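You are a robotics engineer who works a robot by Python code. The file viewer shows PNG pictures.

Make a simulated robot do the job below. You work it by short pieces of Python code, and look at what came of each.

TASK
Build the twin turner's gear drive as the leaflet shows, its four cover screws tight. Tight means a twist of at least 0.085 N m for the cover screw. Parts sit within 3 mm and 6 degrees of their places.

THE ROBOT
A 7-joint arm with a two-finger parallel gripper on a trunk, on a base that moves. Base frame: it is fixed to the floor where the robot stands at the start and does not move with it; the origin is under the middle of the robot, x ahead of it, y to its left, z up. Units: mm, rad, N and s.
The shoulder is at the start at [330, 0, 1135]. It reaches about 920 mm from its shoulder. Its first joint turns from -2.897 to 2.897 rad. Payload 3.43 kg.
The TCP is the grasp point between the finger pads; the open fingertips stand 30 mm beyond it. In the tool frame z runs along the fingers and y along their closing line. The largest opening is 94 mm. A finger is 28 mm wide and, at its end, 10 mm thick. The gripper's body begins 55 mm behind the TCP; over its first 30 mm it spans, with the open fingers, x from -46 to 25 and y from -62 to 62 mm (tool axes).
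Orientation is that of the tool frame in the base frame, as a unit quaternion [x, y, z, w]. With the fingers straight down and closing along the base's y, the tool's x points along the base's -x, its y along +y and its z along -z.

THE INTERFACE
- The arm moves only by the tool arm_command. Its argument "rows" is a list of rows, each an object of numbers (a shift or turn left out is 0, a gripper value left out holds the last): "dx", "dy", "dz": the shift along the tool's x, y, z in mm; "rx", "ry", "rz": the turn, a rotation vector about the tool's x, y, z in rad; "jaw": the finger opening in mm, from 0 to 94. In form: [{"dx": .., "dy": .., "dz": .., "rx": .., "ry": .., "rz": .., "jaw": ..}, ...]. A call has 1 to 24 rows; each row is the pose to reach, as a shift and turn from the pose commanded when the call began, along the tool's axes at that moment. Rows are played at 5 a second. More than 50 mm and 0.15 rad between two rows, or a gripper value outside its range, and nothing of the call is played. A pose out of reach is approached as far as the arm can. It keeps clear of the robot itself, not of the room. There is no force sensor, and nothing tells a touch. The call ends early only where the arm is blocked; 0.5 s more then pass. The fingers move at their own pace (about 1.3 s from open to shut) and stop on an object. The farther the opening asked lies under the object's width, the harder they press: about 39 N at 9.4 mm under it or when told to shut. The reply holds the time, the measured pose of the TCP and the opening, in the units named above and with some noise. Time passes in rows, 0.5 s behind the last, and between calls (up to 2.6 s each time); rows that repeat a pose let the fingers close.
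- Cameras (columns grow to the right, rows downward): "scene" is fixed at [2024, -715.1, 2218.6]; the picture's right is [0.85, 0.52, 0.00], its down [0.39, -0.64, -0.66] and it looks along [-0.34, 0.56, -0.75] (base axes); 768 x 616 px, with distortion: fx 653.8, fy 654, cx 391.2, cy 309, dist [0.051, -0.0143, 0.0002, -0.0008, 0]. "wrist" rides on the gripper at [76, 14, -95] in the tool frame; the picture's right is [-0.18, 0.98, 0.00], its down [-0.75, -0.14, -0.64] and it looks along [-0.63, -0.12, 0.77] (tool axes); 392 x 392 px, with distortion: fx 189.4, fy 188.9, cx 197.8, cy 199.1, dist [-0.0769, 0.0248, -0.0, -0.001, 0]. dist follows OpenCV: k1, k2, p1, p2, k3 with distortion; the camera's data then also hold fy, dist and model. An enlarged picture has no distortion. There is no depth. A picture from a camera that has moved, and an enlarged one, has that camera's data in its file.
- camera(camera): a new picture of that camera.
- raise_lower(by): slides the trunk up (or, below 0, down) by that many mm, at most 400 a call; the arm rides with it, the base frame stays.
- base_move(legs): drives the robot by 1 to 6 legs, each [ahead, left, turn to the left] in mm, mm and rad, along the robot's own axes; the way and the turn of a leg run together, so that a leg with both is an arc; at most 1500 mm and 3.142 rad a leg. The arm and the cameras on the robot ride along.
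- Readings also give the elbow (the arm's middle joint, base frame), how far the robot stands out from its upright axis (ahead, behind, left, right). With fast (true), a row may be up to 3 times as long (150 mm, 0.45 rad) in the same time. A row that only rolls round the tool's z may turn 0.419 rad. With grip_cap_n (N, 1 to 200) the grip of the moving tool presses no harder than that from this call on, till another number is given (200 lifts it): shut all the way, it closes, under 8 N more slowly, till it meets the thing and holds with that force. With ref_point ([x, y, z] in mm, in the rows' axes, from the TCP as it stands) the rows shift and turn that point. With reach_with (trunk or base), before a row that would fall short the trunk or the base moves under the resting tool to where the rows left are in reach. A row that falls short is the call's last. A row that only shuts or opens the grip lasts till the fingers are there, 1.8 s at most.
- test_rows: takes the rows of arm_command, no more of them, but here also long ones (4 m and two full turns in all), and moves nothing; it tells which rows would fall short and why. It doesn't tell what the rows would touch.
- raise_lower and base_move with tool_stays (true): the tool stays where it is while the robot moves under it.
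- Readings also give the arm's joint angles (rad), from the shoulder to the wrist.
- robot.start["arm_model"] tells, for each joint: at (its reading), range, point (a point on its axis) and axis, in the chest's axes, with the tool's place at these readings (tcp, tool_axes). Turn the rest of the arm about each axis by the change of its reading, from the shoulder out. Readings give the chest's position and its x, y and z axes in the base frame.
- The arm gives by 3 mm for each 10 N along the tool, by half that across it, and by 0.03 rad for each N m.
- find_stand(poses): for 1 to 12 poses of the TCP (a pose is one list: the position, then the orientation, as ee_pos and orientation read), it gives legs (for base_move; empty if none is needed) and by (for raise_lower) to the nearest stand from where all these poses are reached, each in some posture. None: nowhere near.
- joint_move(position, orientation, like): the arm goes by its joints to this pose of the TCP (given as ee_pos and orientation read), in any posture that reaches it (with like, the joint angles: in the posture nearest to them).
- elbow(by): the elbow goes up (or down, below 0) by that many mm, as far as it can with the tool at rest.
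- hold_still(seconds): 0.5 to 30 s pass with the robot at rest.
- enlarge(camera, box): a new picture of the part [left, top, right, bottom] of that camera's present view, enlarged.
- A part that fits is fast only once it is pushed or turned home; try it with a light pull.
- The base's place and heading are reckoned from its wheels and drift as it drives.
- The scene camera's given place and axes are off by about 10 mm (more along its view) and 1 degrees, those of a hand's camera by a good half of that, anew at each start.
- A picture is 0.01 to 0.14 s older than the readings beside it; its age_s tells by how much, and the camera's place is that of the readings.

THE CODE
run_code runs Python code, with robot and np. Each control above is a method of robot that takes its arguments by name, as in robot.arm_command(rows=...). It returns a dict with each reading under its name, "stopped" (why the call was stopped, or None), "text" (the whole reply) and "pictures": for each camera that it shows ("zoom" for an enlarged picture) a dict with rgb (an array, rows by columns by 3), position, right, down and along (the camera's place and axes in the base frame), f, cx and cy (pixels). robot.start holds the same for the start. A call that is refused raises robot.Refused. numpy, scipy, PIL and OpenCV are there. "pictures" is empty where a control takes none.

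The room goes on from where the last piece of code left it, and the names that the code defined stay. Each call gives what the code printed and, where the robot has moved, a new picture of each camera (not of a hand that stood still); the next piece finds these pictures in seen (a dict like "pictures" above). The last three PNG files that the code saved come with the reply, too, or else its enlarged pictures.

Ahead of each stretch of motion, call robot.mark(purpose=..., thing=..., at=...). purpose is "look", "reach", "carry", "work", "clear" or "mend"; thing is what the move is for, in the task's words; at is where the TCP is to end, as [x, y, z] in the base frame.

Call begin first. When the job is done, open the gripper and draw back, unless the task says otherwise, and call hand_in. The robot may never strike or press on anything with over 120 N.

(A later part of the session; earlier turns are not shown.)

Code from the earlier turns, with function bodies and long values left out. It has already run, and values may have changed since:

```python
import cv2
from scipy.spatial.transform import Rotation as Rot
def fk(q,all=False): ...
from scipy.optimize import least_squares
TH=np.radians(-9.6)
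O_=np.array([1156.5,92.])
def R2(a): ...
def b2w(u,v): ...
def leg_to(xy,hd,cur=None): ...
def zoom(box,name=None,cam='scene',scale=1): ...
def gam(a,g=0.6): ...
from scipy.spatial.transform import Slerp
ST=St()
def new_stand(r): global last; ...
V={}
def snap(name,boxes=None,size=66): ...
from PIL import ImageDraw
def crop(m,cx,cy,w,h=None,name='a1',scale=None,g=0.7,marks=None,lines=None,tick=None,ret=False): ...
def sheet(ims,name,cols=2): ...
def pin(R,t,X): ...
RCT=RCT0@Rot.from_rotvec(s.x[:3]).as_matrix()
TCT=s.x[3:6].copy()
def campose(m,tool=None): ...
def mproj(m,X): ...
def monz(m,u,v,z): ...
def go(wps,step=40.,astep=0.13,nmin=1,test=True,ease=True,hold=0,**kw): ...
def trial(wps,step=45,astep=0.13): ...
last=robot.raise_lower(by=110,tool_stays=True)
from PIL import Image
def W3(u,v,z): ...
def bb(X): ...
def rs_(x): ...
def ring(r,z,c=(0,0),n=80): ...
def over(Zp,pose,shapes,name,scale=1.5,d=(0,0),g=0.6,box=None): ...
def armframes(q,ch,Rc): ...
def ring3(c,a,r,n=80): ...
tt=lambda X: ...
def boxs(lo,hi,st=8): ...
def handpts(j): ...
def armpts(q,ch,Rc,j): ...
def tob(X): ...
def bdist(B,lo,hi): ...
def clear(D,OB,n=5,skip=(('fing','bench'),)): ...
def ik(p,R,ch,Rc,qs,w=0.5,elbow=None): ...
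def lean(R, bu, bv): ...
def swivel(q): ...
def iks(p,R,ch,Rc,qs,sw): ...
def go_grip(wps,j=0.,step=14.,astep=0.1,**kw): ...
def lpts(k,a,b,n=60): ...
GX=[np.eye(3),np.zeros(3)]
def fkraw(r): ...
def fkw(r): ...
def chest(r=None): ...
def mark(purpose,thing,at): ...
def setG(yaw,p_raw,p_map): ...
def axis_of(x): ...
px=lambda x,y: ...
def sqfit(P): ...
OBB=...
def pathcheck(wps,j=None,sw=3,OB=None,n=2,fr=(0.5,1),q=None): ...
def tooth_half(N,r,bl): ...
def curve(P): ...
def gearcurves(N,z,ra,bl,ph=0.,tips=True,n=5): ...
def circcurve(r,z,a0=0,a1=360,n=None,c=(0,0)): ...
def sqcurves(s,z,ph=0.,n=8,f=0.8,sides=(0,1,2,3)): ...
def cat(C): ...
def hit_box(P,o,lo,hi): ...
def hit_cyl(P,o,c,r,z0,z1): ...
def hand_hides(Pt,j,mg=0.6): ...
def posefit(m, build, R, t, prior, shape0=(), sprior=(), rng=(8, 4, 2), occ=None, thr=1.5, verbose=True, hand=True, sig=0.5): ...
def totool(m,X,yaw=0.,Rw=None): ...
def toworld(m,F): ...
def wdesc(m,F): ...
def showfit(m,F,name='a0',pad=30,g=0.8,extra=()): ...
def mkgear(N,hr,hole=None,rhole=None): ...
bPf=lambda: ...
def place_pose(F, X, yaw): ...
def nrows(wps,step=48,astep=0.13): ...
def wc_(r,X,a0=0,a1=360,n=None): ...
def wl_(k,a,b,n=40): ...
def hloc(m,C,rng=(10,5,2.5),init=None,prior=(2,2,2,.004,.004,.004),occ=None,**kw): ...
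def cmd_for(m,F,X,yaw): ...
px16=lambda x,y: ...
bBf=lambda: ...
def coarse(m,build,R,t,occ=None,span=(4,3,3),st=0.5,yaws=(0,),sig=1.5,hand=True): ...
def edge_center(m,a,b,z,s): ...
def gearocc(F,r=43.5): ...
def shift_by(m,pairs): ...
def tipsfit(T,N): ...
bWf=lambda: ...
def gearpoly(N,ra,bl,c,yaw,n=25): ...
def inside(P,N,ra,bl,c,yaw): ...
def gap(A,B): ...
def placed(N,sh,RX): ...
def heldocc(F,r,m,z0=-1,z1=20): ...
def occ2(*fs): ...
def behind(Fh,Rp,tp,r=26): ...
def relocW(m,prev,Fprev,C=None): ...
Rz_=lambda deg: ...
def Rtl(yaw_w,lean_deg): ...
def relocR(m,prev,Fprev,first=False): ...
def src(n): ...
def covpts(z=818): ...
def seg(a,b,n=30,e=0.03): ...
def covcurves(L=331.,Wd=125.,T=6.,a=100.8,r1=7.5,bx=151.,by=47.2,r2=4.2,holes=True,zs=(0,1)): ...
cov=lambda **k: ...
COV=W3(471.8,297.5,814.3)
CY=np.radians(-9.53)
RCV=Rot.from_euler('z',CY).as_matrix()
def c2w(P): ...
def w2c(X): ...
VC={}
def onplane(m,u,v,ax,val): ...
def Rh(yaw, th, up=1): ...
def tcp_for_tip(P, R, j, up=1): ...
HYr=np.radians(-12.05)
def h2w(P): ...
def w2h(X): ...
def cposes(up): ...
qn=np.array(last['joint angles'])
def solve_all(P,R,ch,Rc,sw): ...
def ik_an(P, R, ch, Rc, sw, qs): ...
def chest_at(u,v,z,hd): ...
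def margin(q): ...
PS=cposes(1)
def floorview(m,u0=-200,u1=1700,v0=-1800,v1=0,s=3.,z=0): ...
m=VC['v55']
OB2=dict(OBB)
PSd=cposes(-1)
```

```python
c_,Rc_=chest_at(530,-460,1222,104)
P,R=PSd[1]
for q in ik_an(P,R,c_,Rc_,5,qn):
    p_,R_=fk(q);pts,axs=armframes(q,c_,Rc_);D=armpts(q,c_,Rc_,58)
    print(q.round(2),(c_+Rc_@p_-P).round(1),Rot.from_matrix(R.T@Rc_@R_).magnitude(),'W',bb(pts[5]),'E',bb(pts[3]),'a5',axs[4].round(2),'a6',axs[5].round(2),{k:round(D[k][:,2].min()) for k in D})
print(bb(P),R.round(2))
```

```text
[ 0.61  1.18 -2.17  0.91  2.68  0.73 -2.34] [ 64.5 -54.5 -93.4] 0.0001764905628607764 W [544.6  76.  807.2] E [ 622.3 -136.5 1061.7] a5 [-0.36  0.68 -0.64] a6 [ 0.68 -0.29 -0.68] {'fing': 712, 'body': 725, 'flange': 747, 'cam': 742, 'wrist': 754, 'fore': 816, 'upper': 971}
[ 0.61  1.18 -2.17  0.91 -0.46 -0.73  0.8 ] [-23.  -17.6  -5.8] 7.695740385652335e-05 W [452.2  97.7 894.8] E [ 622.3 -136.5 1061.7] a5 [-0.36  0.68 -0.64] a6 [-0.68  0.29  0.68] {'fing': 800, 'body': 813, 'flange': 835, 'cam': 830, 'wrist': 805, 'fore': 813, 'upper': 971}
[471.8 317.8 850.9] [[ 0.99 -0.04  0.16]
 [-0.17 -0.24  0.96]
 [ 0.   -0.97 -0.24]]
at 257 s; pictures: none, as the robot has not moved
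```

```python
def ik2(P,R,ch,Rc,sw,qs):
    def f(q):
        a,b=fk(q);return np.concatenate([ch+Rc@a-P,300*Rot.from_matrix(R.T@Rc@b).as_rotvec(),[1.0*(swivel(q)[0]-sw)]])
    s=least_squares(f,qs,method='lm');return s.x,np.linalg.norm(s.fun)
seeds={'neg':np.array([0.9,1.5,-1.9,1.2,-2.6,0.8,0.1]),'pos':np.array([0.9,1.3,-2.1,1.2,2.6,0.9,0.5])}
for (u,v,z) in [(600,-490,815),(600,-490,900),(600,-490,1000),(530,-460,1100),(530,-460,1222)]:
    c_,Rc_=chest_at(u,v,z,104)
    print('STAND',u,v,z)
    for sw in (0,15,30):
        s='';q=seeds['neg']
        for k,(P,R) in enumerate(PS):
            if k==2: q=np.array([-0.2,1.5,-2,1.1,-2.6,1.7,0.3])
            q,e=ik2(P,R,c_,Rc_,sw,q)
            s+=' | '+('' if e<1 else 'X')+str(q[2:].round(2))
            if k==1:
                D=armpts(q,c_,Rc_,58);s+=str(clear({a:D[a] for a in ('wrist','fore','upper')},OB2,1))
        print('  sw',sw,s)
```

```text
STAND 600 -490 815
  sw 0  | [-1.27  1.36 -2.3   1.22 -0.63] | [-1.3   1.05 -2.59  0.88 -0.62][(-39.2, 'fore', 'bench')] | [-1.25  1.04 -3.31  1.8  -0.33]
  sw 15  | [-1.49  1.34 -2.14  1.07 -0.51] | [-1.54  1.03 -2.45  0.8  -0.46][(-15.0, 'fore', 'red')] | [-1.48  0.99 -3.06  1.78 -0.19]
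  sw 30  | [-1.73  1.33 -1.97  0.91 -0.41] | [-1.8   1.01 -2.32  0.71 -0.32][(7.0, 'fore', 'red')] | [-1.73  0.93 -2.8   1.72 -0.07]
STAND 600 -490 900
  sw 0  | [-1.35  1.46 -2.44  1.18 -0.52] | [-1.36  1.12 -2.75  0.86 -0.48][(-14.9, 'fore', 'red')] | [-1.32  1.09 -3.34  1.82 -0.21]
  sw 15  | [-1.56  1.44 -2.3   1.05 -0.37] | [-1.59  1.1  -2.64  0.8  -0.3 ][(2.6, 'fore', 'red')] | [-1.55  1.03 -3.09  1.8  -0.07]
  sw 30  | [-1.79  1.42 -2.18  0.9  -0.23] | [-1.83  1.08 -2.54  0.73 -0.12][(20.6, 'wrist', 'scr')] | [-1.79  0.97 -2.83  1.75  0.06]
STAND 600 -490 1000
  sw 0  | [-1.45  1.49 -2.61  1.11 -0.41] | [-1.42  1.11 -2.94  0.8  -0.34][(-2.7, 'fore', 'red')] | [-1.39  1.05 -3.4   1.79 -0.08]
  sw 15  | [-1.66  1.47 -2.5   1.02 -0.23] | [-1.65  1.1  -2.86  0.78 -0.14][(20.6, 'wrist', 'scr')] | [-1.6   0.99 -3.15  1.78  0.06]
  sw 30  | [-1.88  1.46 -2.41  0.91 -0.05] | [-1.88  1.08 -2.78  0.74  0.06][(20.6, 'wrist', 'scr')] | [-1.84  0.93 -2.9   1.74  0.18]
STAND 530 -460 1100
  sw 0  | [-1.59  1.63 -2.77  1.01 -0.33] | [-1.54  1.25 -3.14  0.74 -0.18][(20.0, 'fore', 'red')] | [-1.57  1.36 -3.41  1.97  0.07]
  sw 15  | [-1.77  1.62 -2.72  0.95 -0.1 ] | [-1.75  1.24 -3.1   0.76  0.06][(20.6, 'wrist', 'scr')] | [-1.76  1.3  -3.14  1.97  0.24]
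  sw 30  | [-1.96  1.61 -2.69  0.89  0.13] | [-1.96  1.23 -3.06  0.77  0.29][(20.5, 'wrist', 'scr')] | [-1.98  1.24 -2.87  1.92  0.42]
STAND 530 -460 1222
  sw 0  | [-1.7   1.47 -3.01  0.88 -0.21] | [-1.54  0.99 -3.47  0.61  0.05][(20.6, 'wrist', 'scr')] | [-1.58  1.06 -3.5   1.82  0.24]
  sw 15  | [-1.88  1.47 -2.97  0.88  0.03] | [-1.75  0.98 -3.41  0.66  0.26][(20.5, 'wrist', 'scr')] | [-1.77  1.   -3.26  1.83  0.37]
  sw 30  | [-2.07  1.46 -2.94  0.86  0.27] | [-1.97  0.96 -3.35  0.7   0.45][(20.7, 'wrist', 'scr')] | [-1.98  0.94 -3.01  1.8   0.5 ]
at 257 s; pictures: none, as the robot has not moved
```

```python
res=[]
for z in (1222,1290,1350,1400):
  for u in (330,380,430,480,530):
    for v in (-360,-410,-460,-510):
        c_,Rc_=chest_at(u,v,z,104);Q=[]
        for k,sw in ((1,5),(2,5)):
            P,R=PS[k];q=np.array([0.9,1.1,-1.7,1.0,2.6,0.7,0.2]) if k==1 else np.array([-0.2,1.1,-1.7,1.1,2.7,1.8,0.3])
            q,e=ik2(P,R,c_,Rc_,sw,q)
            if e>1 or q[3]<0.2: break
            Q.append(q)
        if len(Q)<2: continue
        mg=min(2.86-Q[0][4],2.86-Q[1][4],2.01-Q[1][5],Q[0][5]-0.25,Q[0][3]-0.35,Q[1][3]-0.35)
        res.append((round(mg,2),u,v,z,Q[0].round(2),Q[1].round(2)))
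res.sort(key=lambda r:-r[0])
for r in res[:14]: print(*r)
```

```text
0.22 480 -360 1400 [ 0.7   0.83 -1.75  0.86  2.24  0.66  0.62] [-0.79  0.77 -1.32  0.57  2.56  1.71  0.54]
0.18 530 -360 1350 [ 0.73  0.94 -1.83  1.1   2.52  0.8   0.42] [-0.87  0.85 -1.18  0.53  2.5   1.69  0.44]
0.15 530 -460 1290 [ 0.49  0.99 -1.44  0.69  2.51  0.49  0.3 ] [-0.59  0.99 -1.48  0.73  2.71  1.66  0.36]
0.09 480 -410 1350 [ 0.65  0.91 -1.64  0.82  2.35  0.56  0.51] [-0.53  0.91 -1.66  0.86  2.77  1.81  0.48]
0.06 530 -410 1290 [ 0.69  1.03 -1.73  1.07  2.66  0.72  0.29] [-0.6   1.01 -1.59  0.85  2.8   1.81  0.38]
0.05 480 -460 1290 [ 0.59  1.   -1.49  0.74  2.48  0.44  0.33] [-0.37  1.02 -1.73  1.06  2.81  1.83  0.39]
0.05 430 -410 1350 [ 0.74  0.91 -1.65  0.82  2.26  0.5   0.58] [-0.34  0.93 -1.85  1.13  2.81  1.94  0.51]
0.05 530 -410 1350 [ 0.54  0.9  -1.59  0.78  2.39  0.61  0.47] [-1.04  0.79 -0.1   0.4   1.57  1.39  0.39]
0.05 430 -360 1400 [ 0.8   0.83 -1.77  0.87  2.15  0.6   0.69] [-0.52  0.82 -1.78  0.93  2.81  1.92  0.6 ]
0.04 530 -510 1222 [ 0.38  1.06 -1.03  0.5   2.57  0.29 -0.06] [-0.43  1.12 -1.57  0.91  2.8   1.68  0.27]
0.04 430 -460 1290 [ 0.67  1.   -1.5   0.74  2.41  0.37  0.39] [-0.2   1.04 -1.85  1.3   2.82  1.93  0.4 ]
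0.02 480 -360 1350 [ 0.84  0.94 -1.85  1.13  2.47  0.73  0.43] [-0.58  0.91 -1.71  0.93  2.84  1.93  0.51]
0.01 380 -460 1290 [ 0.72  1.   -1.48  0.7   2.27  0.3   0.5 ] [-0.05  1.05 -1.95  1.49  2.79  2.    0.41]
0.0 480 -510 1222 [ 0.48  1.07 -1.14  0.54  2.63  0.25 -0.04] [-0.25  1.14 -1.71  1.2   2.85  1.81  0.29]
at 257 s; pictures: none, as the robot has not moved
```

```python
up=-1
Pk=(tcp_for_tip(c2w((0,40,-8.5)),Rh(CY,16,up),90,up),Rh(CY,16,up));Pl=PSd[2]
res=[]
for z in (1150,1222,1290):
  for u in (330,380,430,480,530):
    for v in (-360,-410,-460,-510):
        c_,Rc_=chest_at(u,v,z,104);Q=[]
        for k,(P,R) in enumerate((Pk,Pl)):
            q=np.array([0.9,1.1,-2.1,1.0,-0.5,-0.7,0.8]) if k==0 else np.array([-0.2,1.1,-2.1,1.1,0.1,-1.8,0.7])
            q,e=ik2(P,R,c_,Rc_,5,q)
            if e>1 or q[3]<0.2: break
            Q.append(q)
        if len(Q)<2: continue
        D=armpts(Q[0],c_,Rc_,90);cl=clear({a:D[a] for a in ('wrist','fore','upper')},OB2,1)[0]
        mg=min(2.01+Q[1][5],-Q[0][5]-0.25,Q[0][3]-0.35,Q[1][3]-0.35,2.57+Q[0][2],2.57+Q[1][2],cl[0]/100)
        res.append((round(mg,2),u,v,z,Q[0].round(2),Q[1].round(2),cl))
res.sort(key=lambda r:-r[0])
for r in res[:12]: print(*r)
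```

```text
0.16 530 -410 1290 [ 0.66  1.1  -2.17  0.88 -0.56 -0.71  0.84] [-0.63  1.07 -2.23  0.83  0.26 -1.81  0.84] (15.8, 'wrist', 'blk')
0.12 480 -510 1150 [ 0.62  1.32 -2.1   0.72 -0.37 -0.41  0.75] [-0.2   1.29 -2.11  1.33  0.04 -1.89  0.61] (12.2, 'wrist', 'blk')
0.12 530 -460 1222 [ 0.61  1.21 -2.12  0.84 -0.42 -0.61  0.75] [-0.47  1.18 -2.16  1.01  0.15 -1.83  0.72] (12.4, 'wrist', 'blk')
0.1 530 -510 1150 [ 0.53  1.32 -2.12  0.72 -0.24 -0.48  0.68] [-0.36  1.29 -2.1   1.1   0.11 -1.79  0.61] (10.0, 'wrist', 'blk')
0.08 480 -460 1290 [ 0.53  1.09 -2.17  0.43 -0.83 -0.42  1.26] [-0.4   1.07 -2.23  1.01  0.1  -1.83  0.83] (32.2, 'wrist', 'scr')
0.08 530 -360 1290 [ 0.79  1.11 -2.21  1.15 -0.54 -0.86  0.74] [-0.67  1.07 -2.22  0.92  0.29 -1.93  0.86] (12.0, 'wrist', 'blk')
0.08 530 -460 1290 [ 0.43  1.1  -2.27  0.43 -0.58 -0.48  1.16] [-0.62  1.07 -2.27  0.69  0.29 -1.66  0.83] (27.5, 'wrist', 'scr')
0.07 530 -460 1150 [ 0.7   1.32 -2.07  1.09 -0.24 -0.69  0.53] [-0.38  1.29 -2.1   1.22  0.13 -1.93  0.63] (7.1, 'wrist', 'blk')
0.07 480 -460 1222 [ 0.71  1.21 -2.11  0.84 -0.53 -0.54  0.81] [-0.3   1.18 -2.18  1.25  0.07 -1.94  0.73] (14.6, 'wrist', 'blk')
0.06 530 -410 1222 [ 0.75  1.22 -2.14  1.15 -0.4  -0.79  0.64] [-0.5   1.18 -2.16  1.11  0.19 -1.95  0.75] (9.1, 'wrist', 'blk')
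0.06 480 -410 1290 [ 0.76  1.1  -2.15  0.88 -0.68 -0.63  0.89] [-0.44  1.07 -2.24  1.11  0.14 -1.95  0.86] (17.3, 'wrist', 'scr')
0.05 430 -510 1150 [ 0.69  1.31 -2.08  0.67 -0.55 -0.31  0.89] [-0.06  1.3  -2.15  1.52 -0.03 -1.96  0.62] (17.2, 'wrist', 'scr')
at 257 s; pictures: none, as the robot has not moved
```

```python
Pk=(tcp_for_tip(c2w((0,40,-8.5)),Rh(CY,14,up),70,up),Rh(CY,14,up));Pp=(tcp_for_tip(c2w((0,-70,-1)),Rh(CY,28,up),70,up),Rh(CY,28,up))
for (u,v,z) in [(200,-260,1222),(250,-280,1222),(300,-300,1222),(350,-330,1222),(250,-220,1290),(300,-260,1290),(350,-280,1290),(400,-320,1290)]:
    c_,Rc_=chest_at(u,v,z,104);print('P',u,v,z)
    for sw in (-5,10,25):
        q=np.array([1.2,1.1,-2.1,1.0,-1,-0.6,1.2]);q,e=ik2(*Pk,c_,Rc_,sw,q);D=armpts(q,c_,Rc_,70)
        q2,e2=ik2(*Pp,c_,Rc_,sw,q)
        print('   sw',sw,q.round(2),round(e,1),clear({a:D[a] for a in ('wrist','fore','upper')},OB2,1),'push',q2[2:].round(2))
for (u,v,z) in [(500,-520,1222),(450,-550,1222),(480,-540,1222),(480,-500,1290),(430,-540,1290)]:
    c_,Rc_=chest_at(u,v,z,104)
    print('Q',u,v,z,[ik2(*Pl,c_,Rc_,sw,np.array([-0.2,1.1,-2.1,1.1,0.1,-1.8,0.7]))[0][2:].round(2) for sw in (-5,10,25)])
```

```text
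P 200 -260 1222
   sw -5 [ 1.68  1.07 -1.88  1.3  -1.78 -0.16  1.35] 0.0 [(25.9, 'wrist', 'scr')] push [-2.16  1.81 -0.28 -0.32 -0.14]
   sw 10 [ 1.6   1.23 -2.11  1.3  -1.5  -0.36  1.31] 0.0 [(23.5, 'wrist', 'scr')] push [-2.26  1.73 -0.72 -0.31  0.49]
   sw 25 [ 1.5   1.37 -2.32  1.3  -1.33 -0.54  1.37] 0.0 [(27.0, 'wrist', 'scr')] push [-2.38  1.69 -0.95 -0.4   0.93]
P 250 -280 1222
   sw -5 [ 1.58  1.08 -2.    1.35 -1.24 -0.32  0.88] 0.0 [(4.4, 'fore', 'red')] push [-2.18  1.85 -0.33 -0.46 -0.05]
   sw 10 [ 1.5   1.24 -2.18  1.35 -1.18 -0.47  1.05] 0.0 [(11.4, 'wrist', 'blk')] push [-2.3   1.8  -0.58 -0.48  0.41]
   sw 25 [ 1.4   1.38 -2.37  1.36 -1.09 -0.63  1.2 ] 0.0 [(18.6, 'wrist', 'blk')] push [-2.43  1.78 -0.74 -0.55  0.77]
P 300 -300 1222
   sw -5 [ 1.47  1.09 -2.05  1.38 -1.   -0.45  0.69] 0.0 [(-0.8, 'fore', 'red')] push [-2.2   1.87 -0.34 -0.6   0.02]
   sw 10 [ 1.39  1.24 -2.22  1.39 -0.97 -0.58  0.9 ] 0.0 [(6.5, 'wrist', 'blk')] push [-2.32  1.85 -0.5  -0.62  0.39]
   sw 25 [ 1.28  1.38 -2.4   1.4  -0.91 -0.72  1.08] 0.0 [(13.3, 'wrist', 'blk')] push [-2.45  1.83 -0.6  -0.69  0.71]
P 350 -330 1222
   sw -5 [ 1.32  1.09 -2.06  1.35 -0.86 -0.55  0.62] 0.0 [(-3.3, 'fore', 'red')] push [-2.18  1.85 -0.32 -0.71  0.08]
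   sw 10 [ 1.24  1.24 -2.23  1.36 -0.82 -0.67  0.84] 0.0 [(3.7, 'wrist', 'blk')] push [-2.31  1.83 -0.41 -0.74  0.4 ]
   sw 25 [ 1.14  1.38 -2.41  1.37 -0.76 -0.78  1.03] 0.0 [(10.5, 'wrist', 'blk')] push [-2.45  1.82 -0.47 -0.79  0.69]
P 250 -220 1290
   sw -5 [ 1.72  0.97 -2.06  1.32 -1.64 -0.33  1.14] 0.0 [(16.1, 'wrist', 'blk')] push [-2.31  1.76 -0.7  -0.35  0.16]
   sw 10 [ 1.61  1.12 -2.25  1.33 -1.43 -0.52  1.16] 0.0 [(16.9, 'wrist', 'blk')] push [-2.39  1.73 -0.91 -0.44  0.57]
   sw 25 [ 1.49  1.25 -2.43  1.33 -1.26 -0.7   1.23] 0.0 [(20.6, 'wrist', 'blk')] push [-2.51  1.72 -0.98 -0.57  0.84]
P 300 -260 1290
   sw -5 [ 1.54  0.98 -2.1   1.29 -1.32 -0.45  0.92] 0.0 [(7.4, 'wrist', 'blk')] push [-2.31  1.76 -0.63 -0.51  0.19]
   sw 10 [ 1.44  1.12 -2.28  1.3  -1.19 -0.62  1.03] 0.0 [(10.5, 'wrist', 'blk')] push [-2.41  1.74 -0.75 -0.6   0.52]
   sw 25 [ 1.32  1.25 -2.46  1.31 -1.06 -0.77  1.15] 0.0 [(16.4, 'wrist', 'blk')] push [-2.54  1.74 -0.79 -0.71  0.78]
P 350 -280 1290
   sw -5 [ 1.41  0.98 -2.14  1.3  -1.11 -0.57  0.79] 0.0 [(3.1, 'wrist', 'rack')] push [-2.32  1.78 -0.59 -0.66  0.22]
   sw 10 [ 1.31  1.12 -2.31  1.31 -1.01 -0.72  0.93] 0.0 [(7.5, 'wrist', 'blk')] push [-2.43  1.77 -0.64 -0.75  0.5 ]
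   sw 25 [ 1.19  1.25 -2.48  1.33 -0.89 -0.86  1.08] 0.0 [(12.9, 'wrist', 'blk')] push [-2.56  1.77 -0.65 -0.85  0.75]
P 400 -320 1290
   sw -5 [ 1.21  0.99 -2.11  1.21 -0.98 -0.64  0.75] 0.0 [(3.0, 'wrist', 'rack')] push [-2.28  1.72 -0.5  -0.78  0.26]
   sw 10 [ 1.12  1.12 -2.29  1.23 -0.87 -0.77  0.91] 0.0 [(6.8, 'wrist', 'blk')] push [-2.4   1.72 -0.52 -0.85  0.52]
   sw 25 [ 1.01  1.25 -2.48  1.24 -0.75 -0.88  1.07] 0.0 [(12.3, 'wrist', 'blk')] push [-2.54  1.72 -0.51 -0.92  0.77]
Q 500 -520 1222 [array([-2.02,  0.97, -0.09, -1.71,  0.62]), array([-2.23,  1.03,  0.15, -1.74,  0.75]), array([-2.43,  1.08,  0.38, -1.73,  0.88])]
Q 450 -550 1222 [array([-2.04,  1.12, -0.19, -1.72,  0.6 ]), array([-2.24,  1.17,  0.05, -1.75,  0.75]), array([-2.43,  1.23,  0.27, -1.75,  0.9 ])]
Q 480 -540 1222 [array([-2.02,  1.01, -0.13, -1.7 ,  0.61]), array([-2.23,  1.07,  0.1 , -1.72,  0.75]), array([-2.43,  1.12,  0.33, -1.72,  0.89])]
Q 480 -500 1290 [array([-2.09,  0.86, -0.07, -1.69,  0.74]), array([-2.3 ,  0.92,  0.16, -1.72,  0.85]), array([-2.49,  0.97,  0.39, -1.71,  0.97])]
Q 430 -540 1290 [array([-2.1 ,  0.98, -0.21, -1.67,  0.72]), array([-2.3 ,  1.04,  0.03, -1.71,  0.85]), array([-2.49,  1.09,  0.26, -1.71,  0.98])]
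at 257 s; pictures: none, as the robot has not moved
```

```python
up=1
Pk=(tcp_for_tip(c2w((0,40,-8.5)),Rh(CY,14,up),66,up),Rh(CY,14,up));Pp=(tcp_for_tip(c2w((0,-70,-1)),Rh(CY,28,up),66,up),Rh(CY,28,up));Pl=PS[2]
for (u,v,z) in [(600,-450,900),(600,-450,970),(600,-450,1040),(620,-390,970),(560,-480,970),(580,-400,970)]:
    c_,Rc_=chest_at(u,v,z,150);print('P',u,v,z)
    for sw in (25,40,55,70):
        q=np.array([1.2,1.7,-1.9,1.0,-2.5,0.7,0.]);q,e=ik2(*Pk,c_,Rc_,sw,q);D=armpts(q,c_,Rc_,66)
        q2,e2=ik2(*Pl,c_,Rc_,sw,np.array([.2,1.7,-1.9,1.0,-2.5,1.7,0.2]))
        print('   sw',sw,q.round(2),round(e,1),clear({a:D[a] for a in ('wrist','fore','upper')},OB2,1)[0],'place',q2.round(2),round(e2,1))
```

```text
P 600 -450 900
   sw 25 [ 1.45  1.82 -1.74  1.31 -2.61  0.87 -0.09] 0.0 (23.9, 'wrist', 'scr') place [ 0.28  1.76 -1.72  1.07 -2.89  1.87  0.04] 0.0
   sw 40 [ 1.37  1.97 -1.98  1.29 -2.53  0.79  0.11] 0.0 (23.8, 'wrist', 'scr') place [ 0.21  1.88 -1.98  1.02 -2.62  1.79  0.17] 0.0
   sw 55 [ 1.26  2.09 -2.24  1.28 -2.47  0.71  0.31] 0.0 (23.6, 'wrist', 'scr') place [ 0.11  1.98 -2.28  0.97 -2.35  1.68  0.28] 0.0
   sw 70 [ 1.1   2.18 -2.54  1.27 -2.42  0.62  0.52] 0.0 (23.4, 'wrist', 'scr') place [-0.02  2.05 -2.62  0.93 -2.07  1.55  0.35] 0.0
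P 600 -450 970
   sw 25 [ 1.43  1.72 -1.79  1.32 -2.77  0.88  0.03] 0.0 (24.0, 'wrist', 'scr') place [ 0.26  1.66 -1.76  1.05 -2.93  1.86  0.13] 0.0
   sw 40 [ 1.35  1.86 -2.03  1.3  -2.7   0.83  0.24] 0.0 (23.6, 'wrist', 'scr') place [ 0.19  1.77 -2.02  1.   -2.66  1.79  0.26] 0.0
   sw 55 [ 1.23  1.98 -2.28  1.29 -2.63  0.77  0.45] 0.0 (23.4, 'wrist', 'scr') place [ 0.09  1.86 -2.31  0.95 -2.38  1.69  0.37] 0.0
   sw 70 [ 1.08  2.06 -2.56  1.28 -2.59  0.7   0.67] 0.0 (23.9, 'wrist', 'scr') place [-0.03  1.93 -2.64  0.91 -2.1   1.56  0.45] 0.0
P 600 -450 1040
   sw 25 [ 1.4   1.61 -1.85  1.29 -2.91  0.88  0.13] 0.0 (23.8, 'wrist', 'scr') place [ 0.22  1.54 -1.8   0.98 -2.98  1.83  0.21] 0.0
   sw 40 [ 1.31  1.74 -2.07  1.27 -2.84  0.85  0.34] 0.0 (23.5, 'wrist', 'scr') place [ 0.16  1.65 -2.05  0.92 -2.71  1.77  0.33] 0.0
   sw 55 [ 1.2   1.85 -2.32  1.26 -2.77  0.81  0.55] 0.0 (23.5, 'wrist', 'scr') place [ 0.06  1.73 -2.33  0.87 -2.43  1.67  0.43] 0.0
   sw 70 [ 1.06  1.92 -2.58  1.24 -2.71  0.76  0.77] 0.0 (24.6, 'wrist', 'scr') place [-0.05  1.78 -2.64  0.83 -2.15  1.56  0.51] 0.0
P 620 -390 970
   sw 25 [ 1.47  1.76 -1.79  1.57 -2.79  1.08  0.12] 0.0 (23.8, 'wrist', 'scr') place [ 0.15  1.65 -1.76  1.02 -2.93  1.94  0.13] 0.0
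   sw 40 [ 1.38  1.92 -2.01  1.56 -2.71  1.02  0.33] 0.0 (23.5, 'wrist', 'scr') place [ 0.08  1.76 -2.02  0.96 -2.64  1.87  0.26] 0.0
   sw 55 [ 1.25  2.05 -2.26  1.55 -2.65  0.95  0.55] 0.0 (23.5, 'wrist', 'scr') place [-0.02  1.85 -2.32  0.91 -2.35  1.76  0.36] 0.0
   sw 70 [ 1.07  2.15 -2.54  1.54 -2.6   0.87  0.77] 0.0 (24.6, 'wrist', 'scr') place [-0.14  1.91 -2.64  0.87 -2.06  1.63  0.43] 0.0
P 560 -480 970
   sw 25 [ 1.45  1.7  -1.79  1.19 -2.74  0.75 -0.04] 0.0 (24.0, 'wrist', 'scr') place [ 0.39  1.69 -1.79  1.22 -2.9   1.88  0.17] 0.0
   sw 40 [ 1.38  1.83 -2.03  1.18 -2.69  0.7   0.18] 0.0 (23.7, 'wrist', 'scr') place [ 0.32  1.82 -2.04  1.16 -2.64  1.8   0.32] 0.0
   sw 55 [ 1.27  1.94 -2.28  1.17 -2.65  0.65  0.4 ] 0.0 (23.4, 'wrist', 'scr') place [ 0.21  1.92 -2.32  1.12 -2.38  1.69  0.44] 0.0
   sw 70 [ 1.14  2.01 -2.55  1.17 -2.62  0.59  0.64] 0.0 (23.8, 'wrist', 'scr') place [ 0.07  2.   -2.64  1.08 -2.12  1.55  0.54] 0.0
P 580 -400 970
   sw 25 [ 1.55  1.76 -1.79  1.58 -2.8   1.    0.11] 0.0 (23.8, 'wrist', 'scr') place [ 0.27  1.69 -1.79  1.24 -2.87  2.02  0.18] 0.0
   sw 40 [ 1.46  1.92 -2.01  1.56 -2.74  0.95  0.33] 0.0 (23.5, 'wrist', 'scr') place [ 0.19  1.82 -2.04  1.18 -2.58  1.93  0.34] 0.0
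   sw 55 [ 1.33  2.05 -2.25  1.56 -2.7   0.89  0.56] 0.0 (23.5, 'wrist', 'scr') place [ 0.08  1.93 -2.33  1.13 -2.31  1.8   0.46] 0.0
   sw 70 [ 1.15  2.15 -2.54  1.55 -2.67  0.83  0.8 ] 0.0 (24.9, 'wrist', 'scr') place [-0.07  2.01 -2.65  1.1  -2.04  1.66  0.55] 0.0
at 257 s; pictures: none, as the robot has not moved
```

```python
JC=66.
def handpts(j):
    F=[]
    for s in (-1,1):
        for lo,hi in [((-14,j/2,15),(14,j/2+10,30)),((-16,j/2-2.3,0),(16,j/2+14.5,15)),((-16,j/2-2.3,-50),(16,j/2+17,0))]:
            F.append(boxs(lo,hi,4)*[1,s,1])
    return dict(fing=np.vstack(F),
      body=np.vstack([boxs((-25,-48,-108),(25,48,-55)),boxs((-46,-20,-105),(-25,20,-66)),boxs((-17,-j/2-18,-72),(17,j/2+18,-48))]),
      flange=np.vstack([ring(38,z,n=30) for z in np.arange(-110,-205,-12)]),cam=np.vstack([boxs((62,-12,-125),(110,34,-72)),boxs((25,-5,-130),(90,25,-100))]))
def tipw(y,z,th,j=JC,x=0.):
    R=Rh(CY,th);return tcp_for_tip(c2w((x,y,z)),R,j),R
c_,Rc_=chest_at(600,-480,930,132)
q=np.array([1.2,1.7,-1.9,1.0,-2.3,0.9,0.])
def selfobs(D,ch,Rc):
    out=[]
    for k,X in D.items():
        L=(X-ch)@Rc
        out+=[(round(float(bdist(L,(30,160,45),(175,260,230))),1),k,'head'),(round(float(bdist(L,(-440,-110,-900),(-210,110,900))),1),k,'col')]
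    return sorted(out)[0]
path=[tipw(-85,40,45),tipw(-74,-2.5,38),tipw(-40,-2.5,27),tipw(4,-2.5,18),tipw(5,-1,14),tipw(40,-8.5,14),(W3(472,290,900),Rh(CY,20)),(W3(420,230,1005),Rh(CY,5)),(W3(210,90,1010),Rh(HYr,0)),(h2w((0,-58,50)),Rh(HYr,0)),Pl]
for sw in (30,45):
  for P,R in path:
    q,e=ik2(P,R,c_,Rc_,sw,q);D=armpts(q,c_,Rc_,JC if P[2]<895 and bb(P)[0]>400 else 10)
    print(sw,bb(P),q.round(2),round(e,1),clear(D,{k:v for k,v in OB2.items() if k not in('housing','shafts')},2),selfobs(D,c_,Rc_))
```

```text
30 [471.9 221.7 905.9] [ 1.14  2.05 -1.86  1.2  -1.62  0.94 -0.65] 0.0 [(66.2, 'fing', 'scr'), (66.4, 'fing', 'blk')] (121.6, 'upper', 'head')
30 [471.9 226.3 864.2] [ 1.16  1.98 -1.85  1.32 -1.92  0.89 -0.41] 0.0 [(7.0, 'fing', 'board'), (7.3, 'fing', 'blk')] (124.6, 'upper', 'head')
30 [471.9 250.3 863.7] [ 1.15  1.93 -1.83  1.35 -2.25  0.86 -0.2 ] 0.0 [(7.0, 'fing', 'board'), (10.8, 'body', 'scr')] (125.6, 'upper', 'head')
30 [471.8 286.3 862. ] [ 1.11  1.86 -1.83  1.28 -2.51  0.83 -0.07] 0.0 [(7.0, 'fing', 'board'), (12.8, 'body', 'scr')] (125.3, 'upper', 'head')
30 [471.8 283.8 862.3] [ 1.11  1.84 -1.83  1.34 -2.64  0.87  0.03] 0.0 [(4.8, 'body', 'scr'), (7.8, 'fing', 'board')] (126.0, 'upper', 'head')
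30 [471.8 318.8 854.8] [ 1.05  1.8  -1.84  1.15 -2.62  0.76 -0.04] 0.0 [(0.3, 'fing', 'board'), (12.1, 'body', 'board')] (124.5, 'upper', 'head')
30 [472. 290. 900.] [ 1.1   1.91 -1.82  1.22 -2.34  0.8  -0.21] 0.0 [(53.3, 'body', 'scr'), (58.5, 'body', 'blk')] (123.8, 'upper', 'head')
30 [ 420.  230. 1005.] [ 1.12  2.03 -1.68  1.5  -2.61  1.06  0.03] 0.0 [(127.0, 'body', 'scr'), (136.3, 'body', 'blk')] (121.0, 'upper', 'head')
30 [ 210.   90. 1010.] [ 0.62  2.01 -1.69  1.5  -2.69  1.61  0.08] 0.0 [(111.5, 'fing', 'teal'), (144.5, 'body', 'tcup')] (108.5, 'upper', 'head')
30 [  2.4 -56.8 944.5] [-0.04  1.81 -1.78  0.99 -2.82  1.77  0.04] 0.0 [(96.0, 'body', 'bench'), (120.2, 'flange', 'bench')] (73.5, 'upper', 'head')
30 [  2.4 -56.8 897.5] [-0.04  1.74 -1.81  0.99 -2.84  1.77  0.11] 0.0 [(49.0, 'body', 'bench'), (81.8, 'flange', 'bench')] (73.5, 'upper', 'head')
45 [471.9 221.7 905.9] [ 1.06  2.2  -2.17  1.21 -1.36  0.76 -0.67] 0.0 [(66.2, 'fing', 'scr'), (66.4, 'fing', 'blk')] (116.6, 'upper', 'head')
45 [471.9 226.3 864.2] [ 1.07  2.13 -2.12  1.31 -1.74  0.71 -0.35] 0.0 [(7.0, 'fing', 'board'), (7.3, 'fing', 'blk')] (118.6, 'upper', 'head')
45 [471.9 250.3 863.7] [ 1.06  2.08 -2.08  1.34 -2.14  0.72 -0.06] 0.0 [(7.0, 'fing', 'board'), (10.8, 'body', 'scr')] (119.4, 'upper', 'head')
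45 [471.8 286.3 862. ] [ 1.02  2.   -2.08  1.27 -2.42  0.73  0.12] 0.0 [(7.0, 'fing', 'board'), (12.8, 'body', 'scr')] (119.6, 'upper', 'head')
45 [471.8 283.8 862.3] [ 1.03  1.98 -2.07  1.32 -2.57  0.79  0.23] 0.0 [(4.8, 'body', 'scr'), (7.8, 'fing', 'board')] (120.1, 'upper', 'head')
45 [471.8 318.8 854.8] [ 0.97  1.92 -2.09  1.13 -2.54  0.69  0.15] 0.0 [(0.3, 'fing', 'board'), (12.1, 'body', 'board')] (119.5, 'upper', 'head')
45 [472. 290. 900.] [ 1.02  2.05 -2.08  1.2  -2.23  0.68 -0.05] 0.0 [(53.3, 'body', 'scr'), (58.5, 'body', 'blk')] (118.3, 'upper', 'head')
45 [ 420.  230. 1005.] [ 1.04  2.2  -1.92  1.48 -2.52  0.97  0.22] 0.0 [(127.0, 'body', 'scr'), (136.3, 'body', 'blk')] (115.4, 'upper', 'head')
45 [ 210.   90. 1010.] [ 0.54  2.17 -1.95  1.47 -2.5   1.5   0.24] 0.0 [(111.5, 'fing', 'teal'), (144.5, 'body', 'tcup')] (106.9, 'upper', 'head')
45 [  2.4 -56.8 944.5] [-0.11  1.92 -2.06  0.94 -2.55  1.69  0.16] 0.0 [(96.0, 'body', 'bench'), (120.2, 'flange', 'bench')] (59.6, 'upper', 'head')
45 [  2.4 -56.8 897.5] [-0.12  1.85 -2.09  0.94 -2.57  1.69  0.22] 0.0 [(49.0, 'body', 'bench'), (81.8, 'flange', 'bench')] (58.2, 'upper', 'head')
at 257 s; pictures: none, as the robot has not moved
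```

```python
hd=TH+np.radians(132);Bm=b2w(600,-480)-330*np.array([np.cos(hd),np.sin(hd)])
gy=np.arctan2(GX[0][1,0],GX[0][0,0])
Braw=(GX[0].T@(np.r_[Bm,0]-GX[1]))[:2];leg=leg_to(Braw,hd-gy);print(leg,np.degrees(gy),GX[1])
mark('reach','cover',tipw(-72,-2.5,38,76)[0])
r=robot.base_move(legs=[leg]);new_stand(r);print(r['text']);print(bb(ST.p),bb(chest()[0]))
```

```text
[-470.9792949637935, -63.918766484508744, 0.46364092171633] 1.24 [  3.42 -28.26   0.  ]
time: 259.6
ee_pos: [1251.7, -562.7, 966.4]
orientation: [-0.21, 0.969, 0.029, 0.126]
grip_width: 62.7
joint angles: [-0.382, 1.599, -1.787, 1.712, -1.422, 1.566, 0.627]
elbow: [1340.1, -288.4, 1223.4]
trunk travel left (down, up): [-419.0, 191.0]
robot x, y, heading: [1829.7, -760.6, 2.122]
stands out: [733.0, 450.0, 520.0, 329.0]
chest position: [1655.6, -480.5, 1223.7]
chest axes: [[-0.5216, 0.8532, -0.0001], [-0.8532, -0.5216, -0.0001], [-0.0002, 0.0, 1.0]]
[ 217.8 -627.2  966.5] [ 599.6 -471.4 1223.7]
at 260 s; pictures: scene, wrist
```

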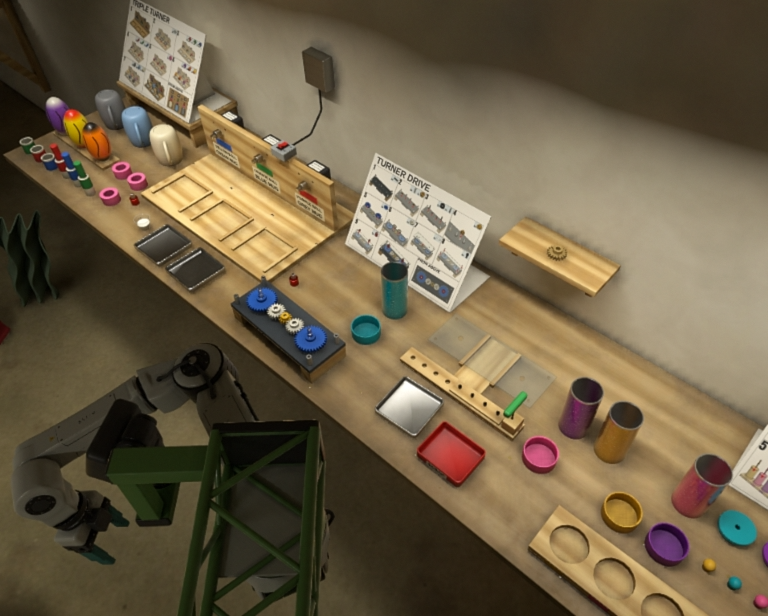

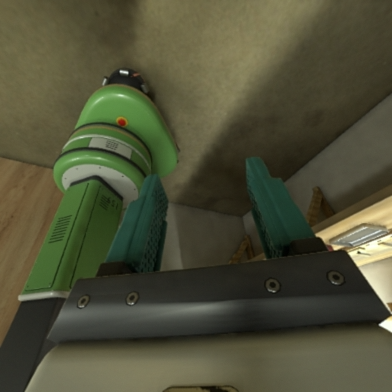

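```python
ZH0=zoom([225,270,353,385],'a0')
ZC1=zoom([265,255,325,305],'a1');ZC2=zoom([95,160,165,235],'a2')
JC=76.
A1=(W3(472,185,930),Rh(CY,45))
mid=(W3(330,-200,965),Slerp([0,1],Rot.from_matrix(np.array([ST.R,A1[1]])))(0.5).as_matrix())
OBc={k:v for k,v in OB2.items()};OBc['cover']=((305,234,800),(638,361,821))
ch,Rc=chest();q=np.array(last['joint angles']);pp,RR=ST.p,ST.R
for w in (mid,A1):
    for f in (0.25,.5,.75,1):
        Ri=Slerp([0,1],Rot.from_matrix(np.array([RR,w[1]])))(f).as_matrix();P=pp+(w[0]-pp)*f
        q,e=ik2(P,Ri,ch,Rc,8,q);D=armpts(q,ch,Rc,JC);print(bb(P),q.round(2),round(e,1),clear(D,OBc,1),selfobs(D,ch,Rc))
    pp,RR=w
print(nrows([mid,A1],48),trial([mid,A1],48))
```

```text
[ 245.8 -520.4  966.1] [-0.11  1.6  -1.78  1.95 -1.54  1.63  0.68] 0.0 [(307.4, 'upper', 'housing')] (44.7, 'fore', 'head')
[ 273.9 -413.6  965.8] [ 0.18  1.6  -1.77  2.11 -1.68  1.71  0.63] 0.0 [(305.5, 'upper', 'housing')] (71.8, 'fore', 'head')
[ 301.9 -306.8  965.4] [ 0.5   1.58 -1.76  2.18 -1.85  1.75  0.47] 0.0 [(217.2, 'fing', 'housing')] (101.5, 'wrist', 'head')
[ 330. -200.  965.] [ 0.78  1.57 -1.73  2.17 -2.02  1.73  0.24] 0.0 [(157.6, 'fing', 'housing')] (117.3, 'upper', 'head')
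[ 365.5 -103.8  956.2] [ 1.01  1.55 -1.73  2.11 -2.18  1.63  0.04] 0.0 [(141.0, 'fing', 'silver')] (127.4, 'upper', 'head')
[401.   -7.5 947.5] [ 1.17  1.52 -1.73  1.96 -2.31  1.46 -0.11] 0.0 [(81.8, 'fing', 'silver')] (135.5, 'upper', 'head')
[436.5  88.8 938.8] [ 1.24  1.48 -1.73  1.74 -2.38  1.27 -0.23] 0.0 [(69.2, 'fing', 'silver')] (139.6, 'upper', 'head')
[472. 185. 930.] [ 1.23  1.44 -1.71  1.45 -2.42  1.05 -0.34] 0.0 [(38.2, 'fing', 'scr')] (139.5, 'upper', 'head')
19 every row is in reach
at 260 s; pictures: scene, wrist, a0.png, a1.png, a2.png
```

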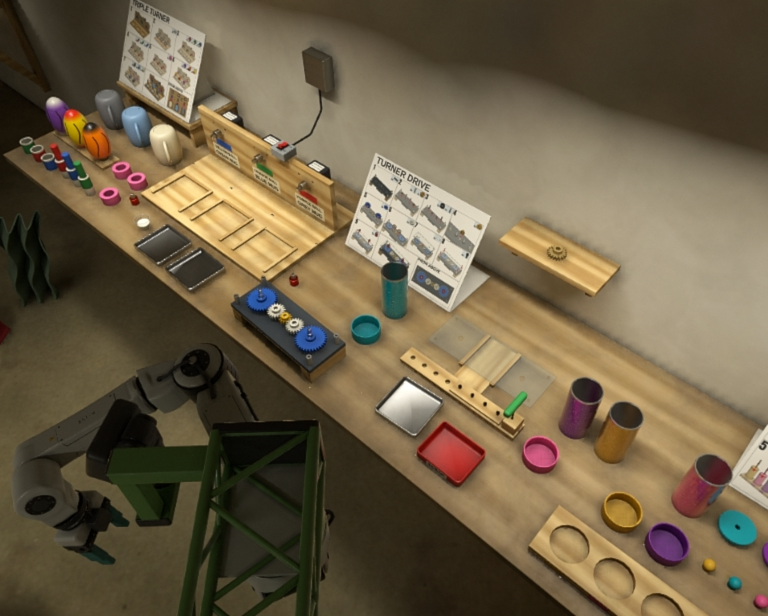

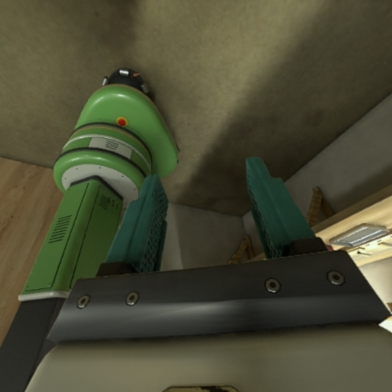

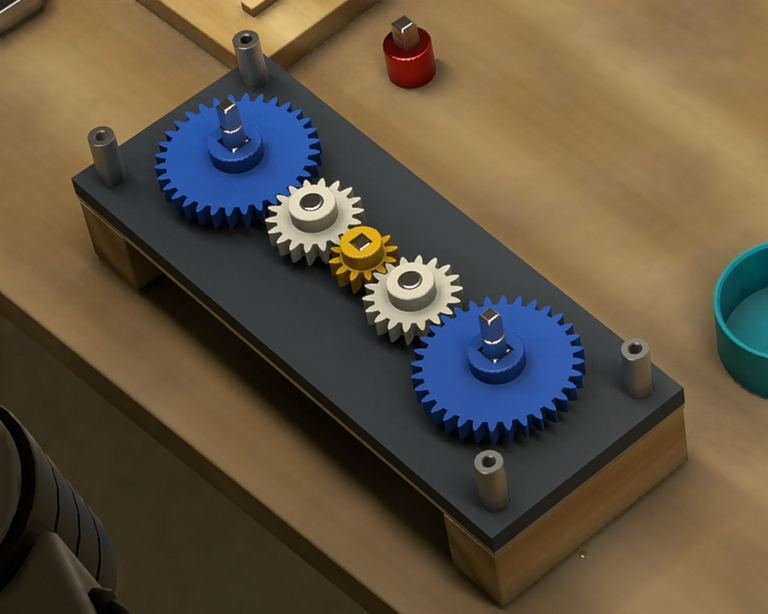

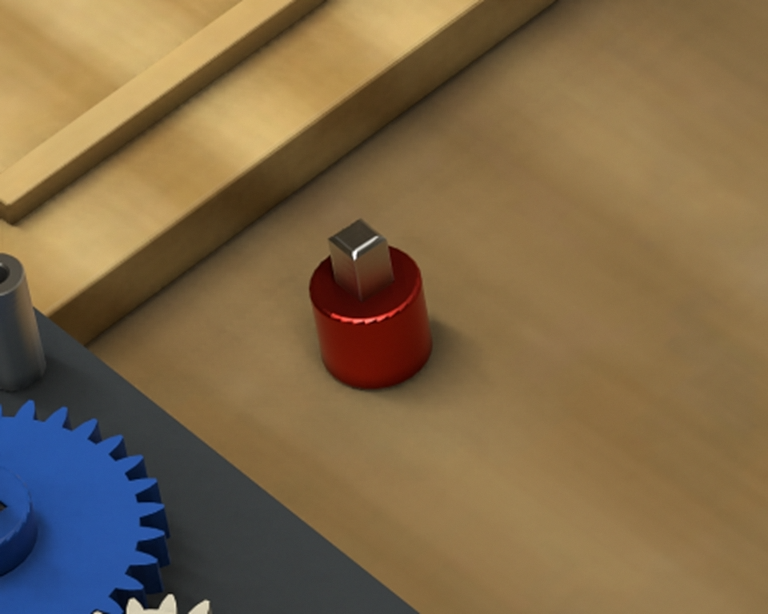

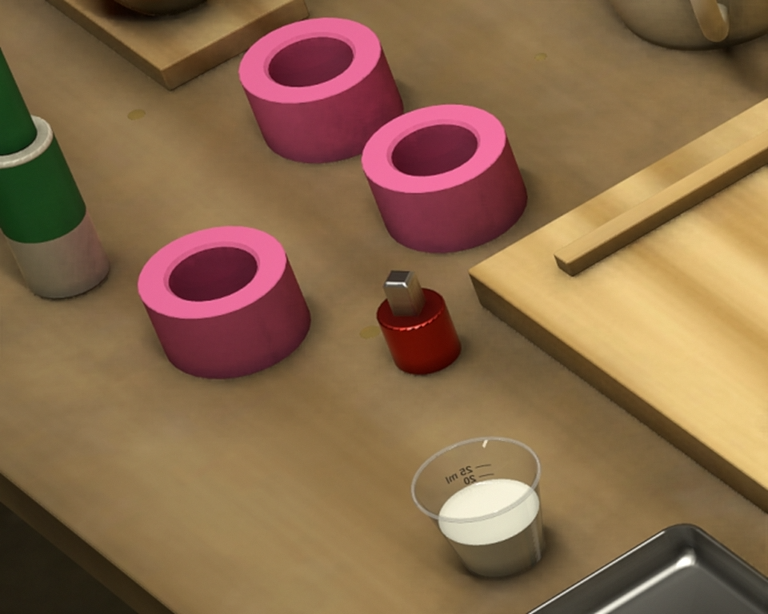

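```python
A1=(W3(472,205,935),Rh(CY,45))
go([(mid[0],mid[1],JC),A1],48)
r=robot.raise_lower(by=-(last['chest position'][2]-935),tool_stays=True);pc,Rc_cmd=ST.p.copy(),ST.R.copy();new_stand(r);print(r['text']);print(bb(ST.p),ST.p-pc,swivel(np.array(r['joint angles'])))
```

```text
t=264.8 stopped=None fk=[1650.56  215.62  934.32] ee=[1651.7, 206.9, 932.7] fk-cmd=[-5.52  0.21 -0.68] rot(mrad,tool)=[1.16 2.31 3.32] grip=75.5 q=[1.051, 1.735, -2.117, 1.328, -2.159, 0.764, -0.103] trunk=[-419.0, 191.0]
time: 268.8
ee_pos: [1653.1, 207.9, 934.0]
orientation: [0.089, 0.92, 0.38, 0.035]
grip_width: 75.5
joint angles: [1.161, 2.075, -1.932, 1.354, -1.682, 0.883, -0.475]
elbow: [1818.3, -191.4, 1164.8]
out of reach, approached as far as the arm can: row 1
trunk travel left (down, up): [-192.0, 418.0]
robot x, y, heading: [1825.4, -761.8, 2.116]
stands out: [969.0, 450.0, 330.0, 403.0]
chest position: [1656.2, -480.9, 998.0]
chest axes: [[-0.521, 0.8535, -0.0002], [-0.8535, -0.521, 0.0001], [0.0, 0.0002, 1.0]]
[468.  203.4 935.2] [-4.16 -0.88  0.2 ] (np.float64(34.90450507386806), np.float64(552.949436675044))
at 269 s; pictures: scene, wrist
```

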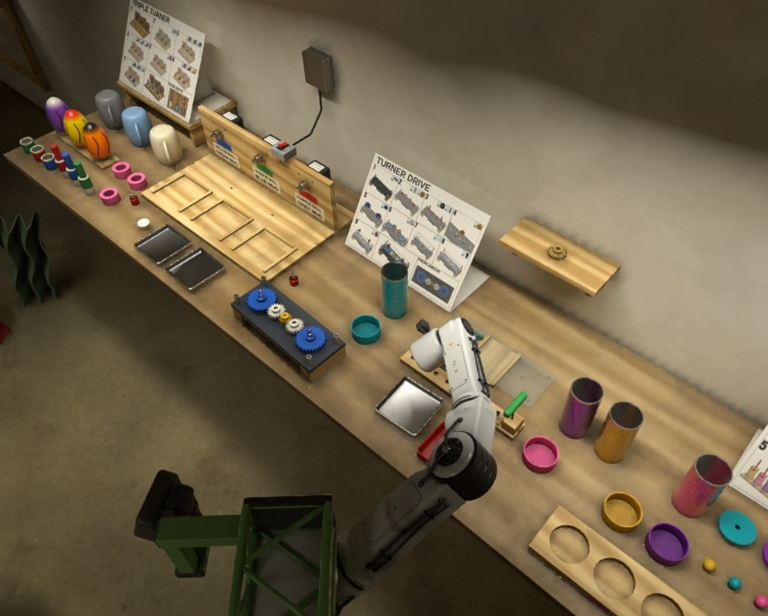

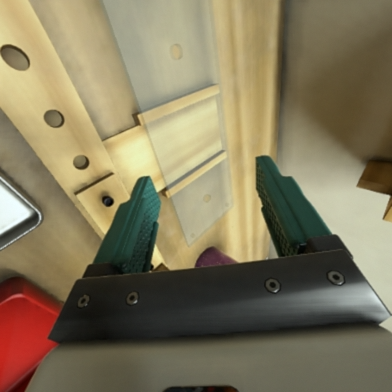

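```python
m=snap('v108')
def railcurves():
    C=[]
    for s in (-1,1):
        C+=seg((s*50-5.6,-64,-.4),(s*50-5.6,64,-.4),30)+seg((s*50+5.6,-64,-.4),(s*50+5.6,64,-.4),30)
    return C
def covloc(m,build=cov,rng=(40,20,10,5,2.5),prior=(8,8,4,.01,.01,.02),**kw):
    R,t=totool(m,COV,CY);F=posefit(m,build,R,t,prior,rng=rng,thr=0.5,**kw)
    Rn=RCV@F['R'].T;m['tool']=(COV-Rn@F['t'],Rn)
    print('  tool',bb(m['tool'][0]),'tool-fk',(m['tool'][0]-m['fk'][0]).round(2),'tool-cmd',(m['tool'][0]-m['cmd'][0]).round(2),'rot-fk',np.degrees(Rot.from_matrix(Rn@m['fk'][1].T).as_rotvec()).round(2));return F
P=mproj(m,c2w(cat(cov())[0]))
crop(m,1250,800,1300,1500,'a0',scale=0.75,lines=[P])
```

```text
at 269 s; pictures: a0.png
```

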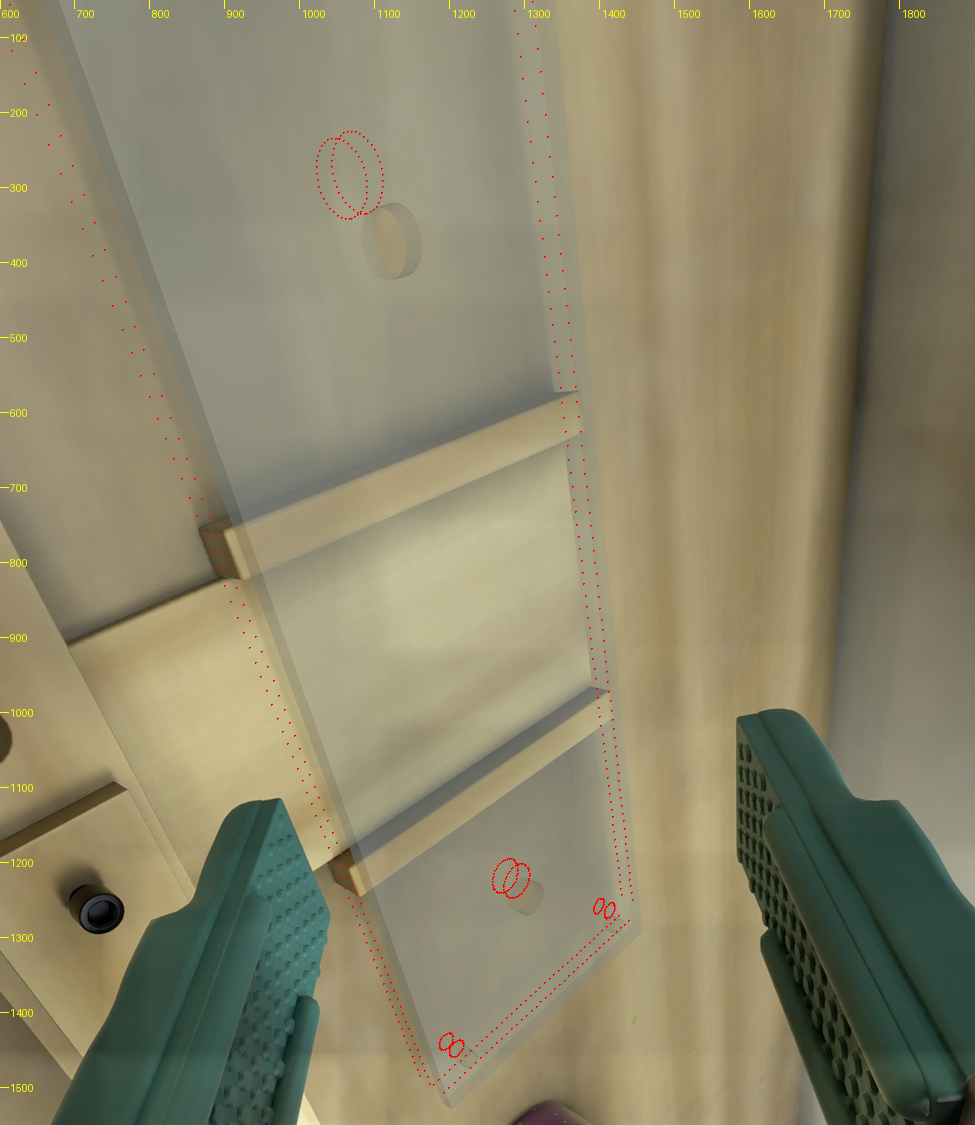

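```python
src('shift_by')
# PnP start from the hole centres and the far corner
uv=np.array([(1122,371),(1302,1245),(1200,1526),(1457,1293)],float);Xc=c2w([(-100.6,0,3),(100.6,0,3),(166,-63,6),(166,63,6)])
p0,R0=m['fk']
def f(x):
    R=Rz_(x[3])@R0;return np.r_[(pin(R@RCT,p0+x[:3]+R@TCT,Xc)-uv).ravel(),x[2]*2]
s=least_squares(f,np.zeros(4));print(s.x,s.fun.round(1))
m['tool']=(p0+s.x[:3],Rz_(s.x[3])@R0)
F=covloc(m,rng=(8,5,3,2));showfit(m,F,'a0')
```

```text
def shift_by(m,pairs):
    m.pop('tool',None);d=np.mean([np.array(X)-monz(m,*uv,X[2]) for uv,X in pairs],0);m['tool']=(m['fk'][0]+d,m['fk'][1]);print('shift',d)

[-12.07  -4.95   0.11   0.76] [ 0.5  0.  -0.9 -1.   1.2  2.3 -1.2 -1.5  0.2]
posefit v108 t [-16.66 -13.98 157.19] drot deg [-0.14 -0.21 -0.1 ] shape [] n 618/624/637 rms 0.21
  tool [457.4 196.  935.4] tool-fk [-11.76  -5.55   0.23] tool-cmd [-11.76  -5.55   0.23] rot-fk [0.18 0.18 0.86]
at 269 s; pictures: a0.png
```

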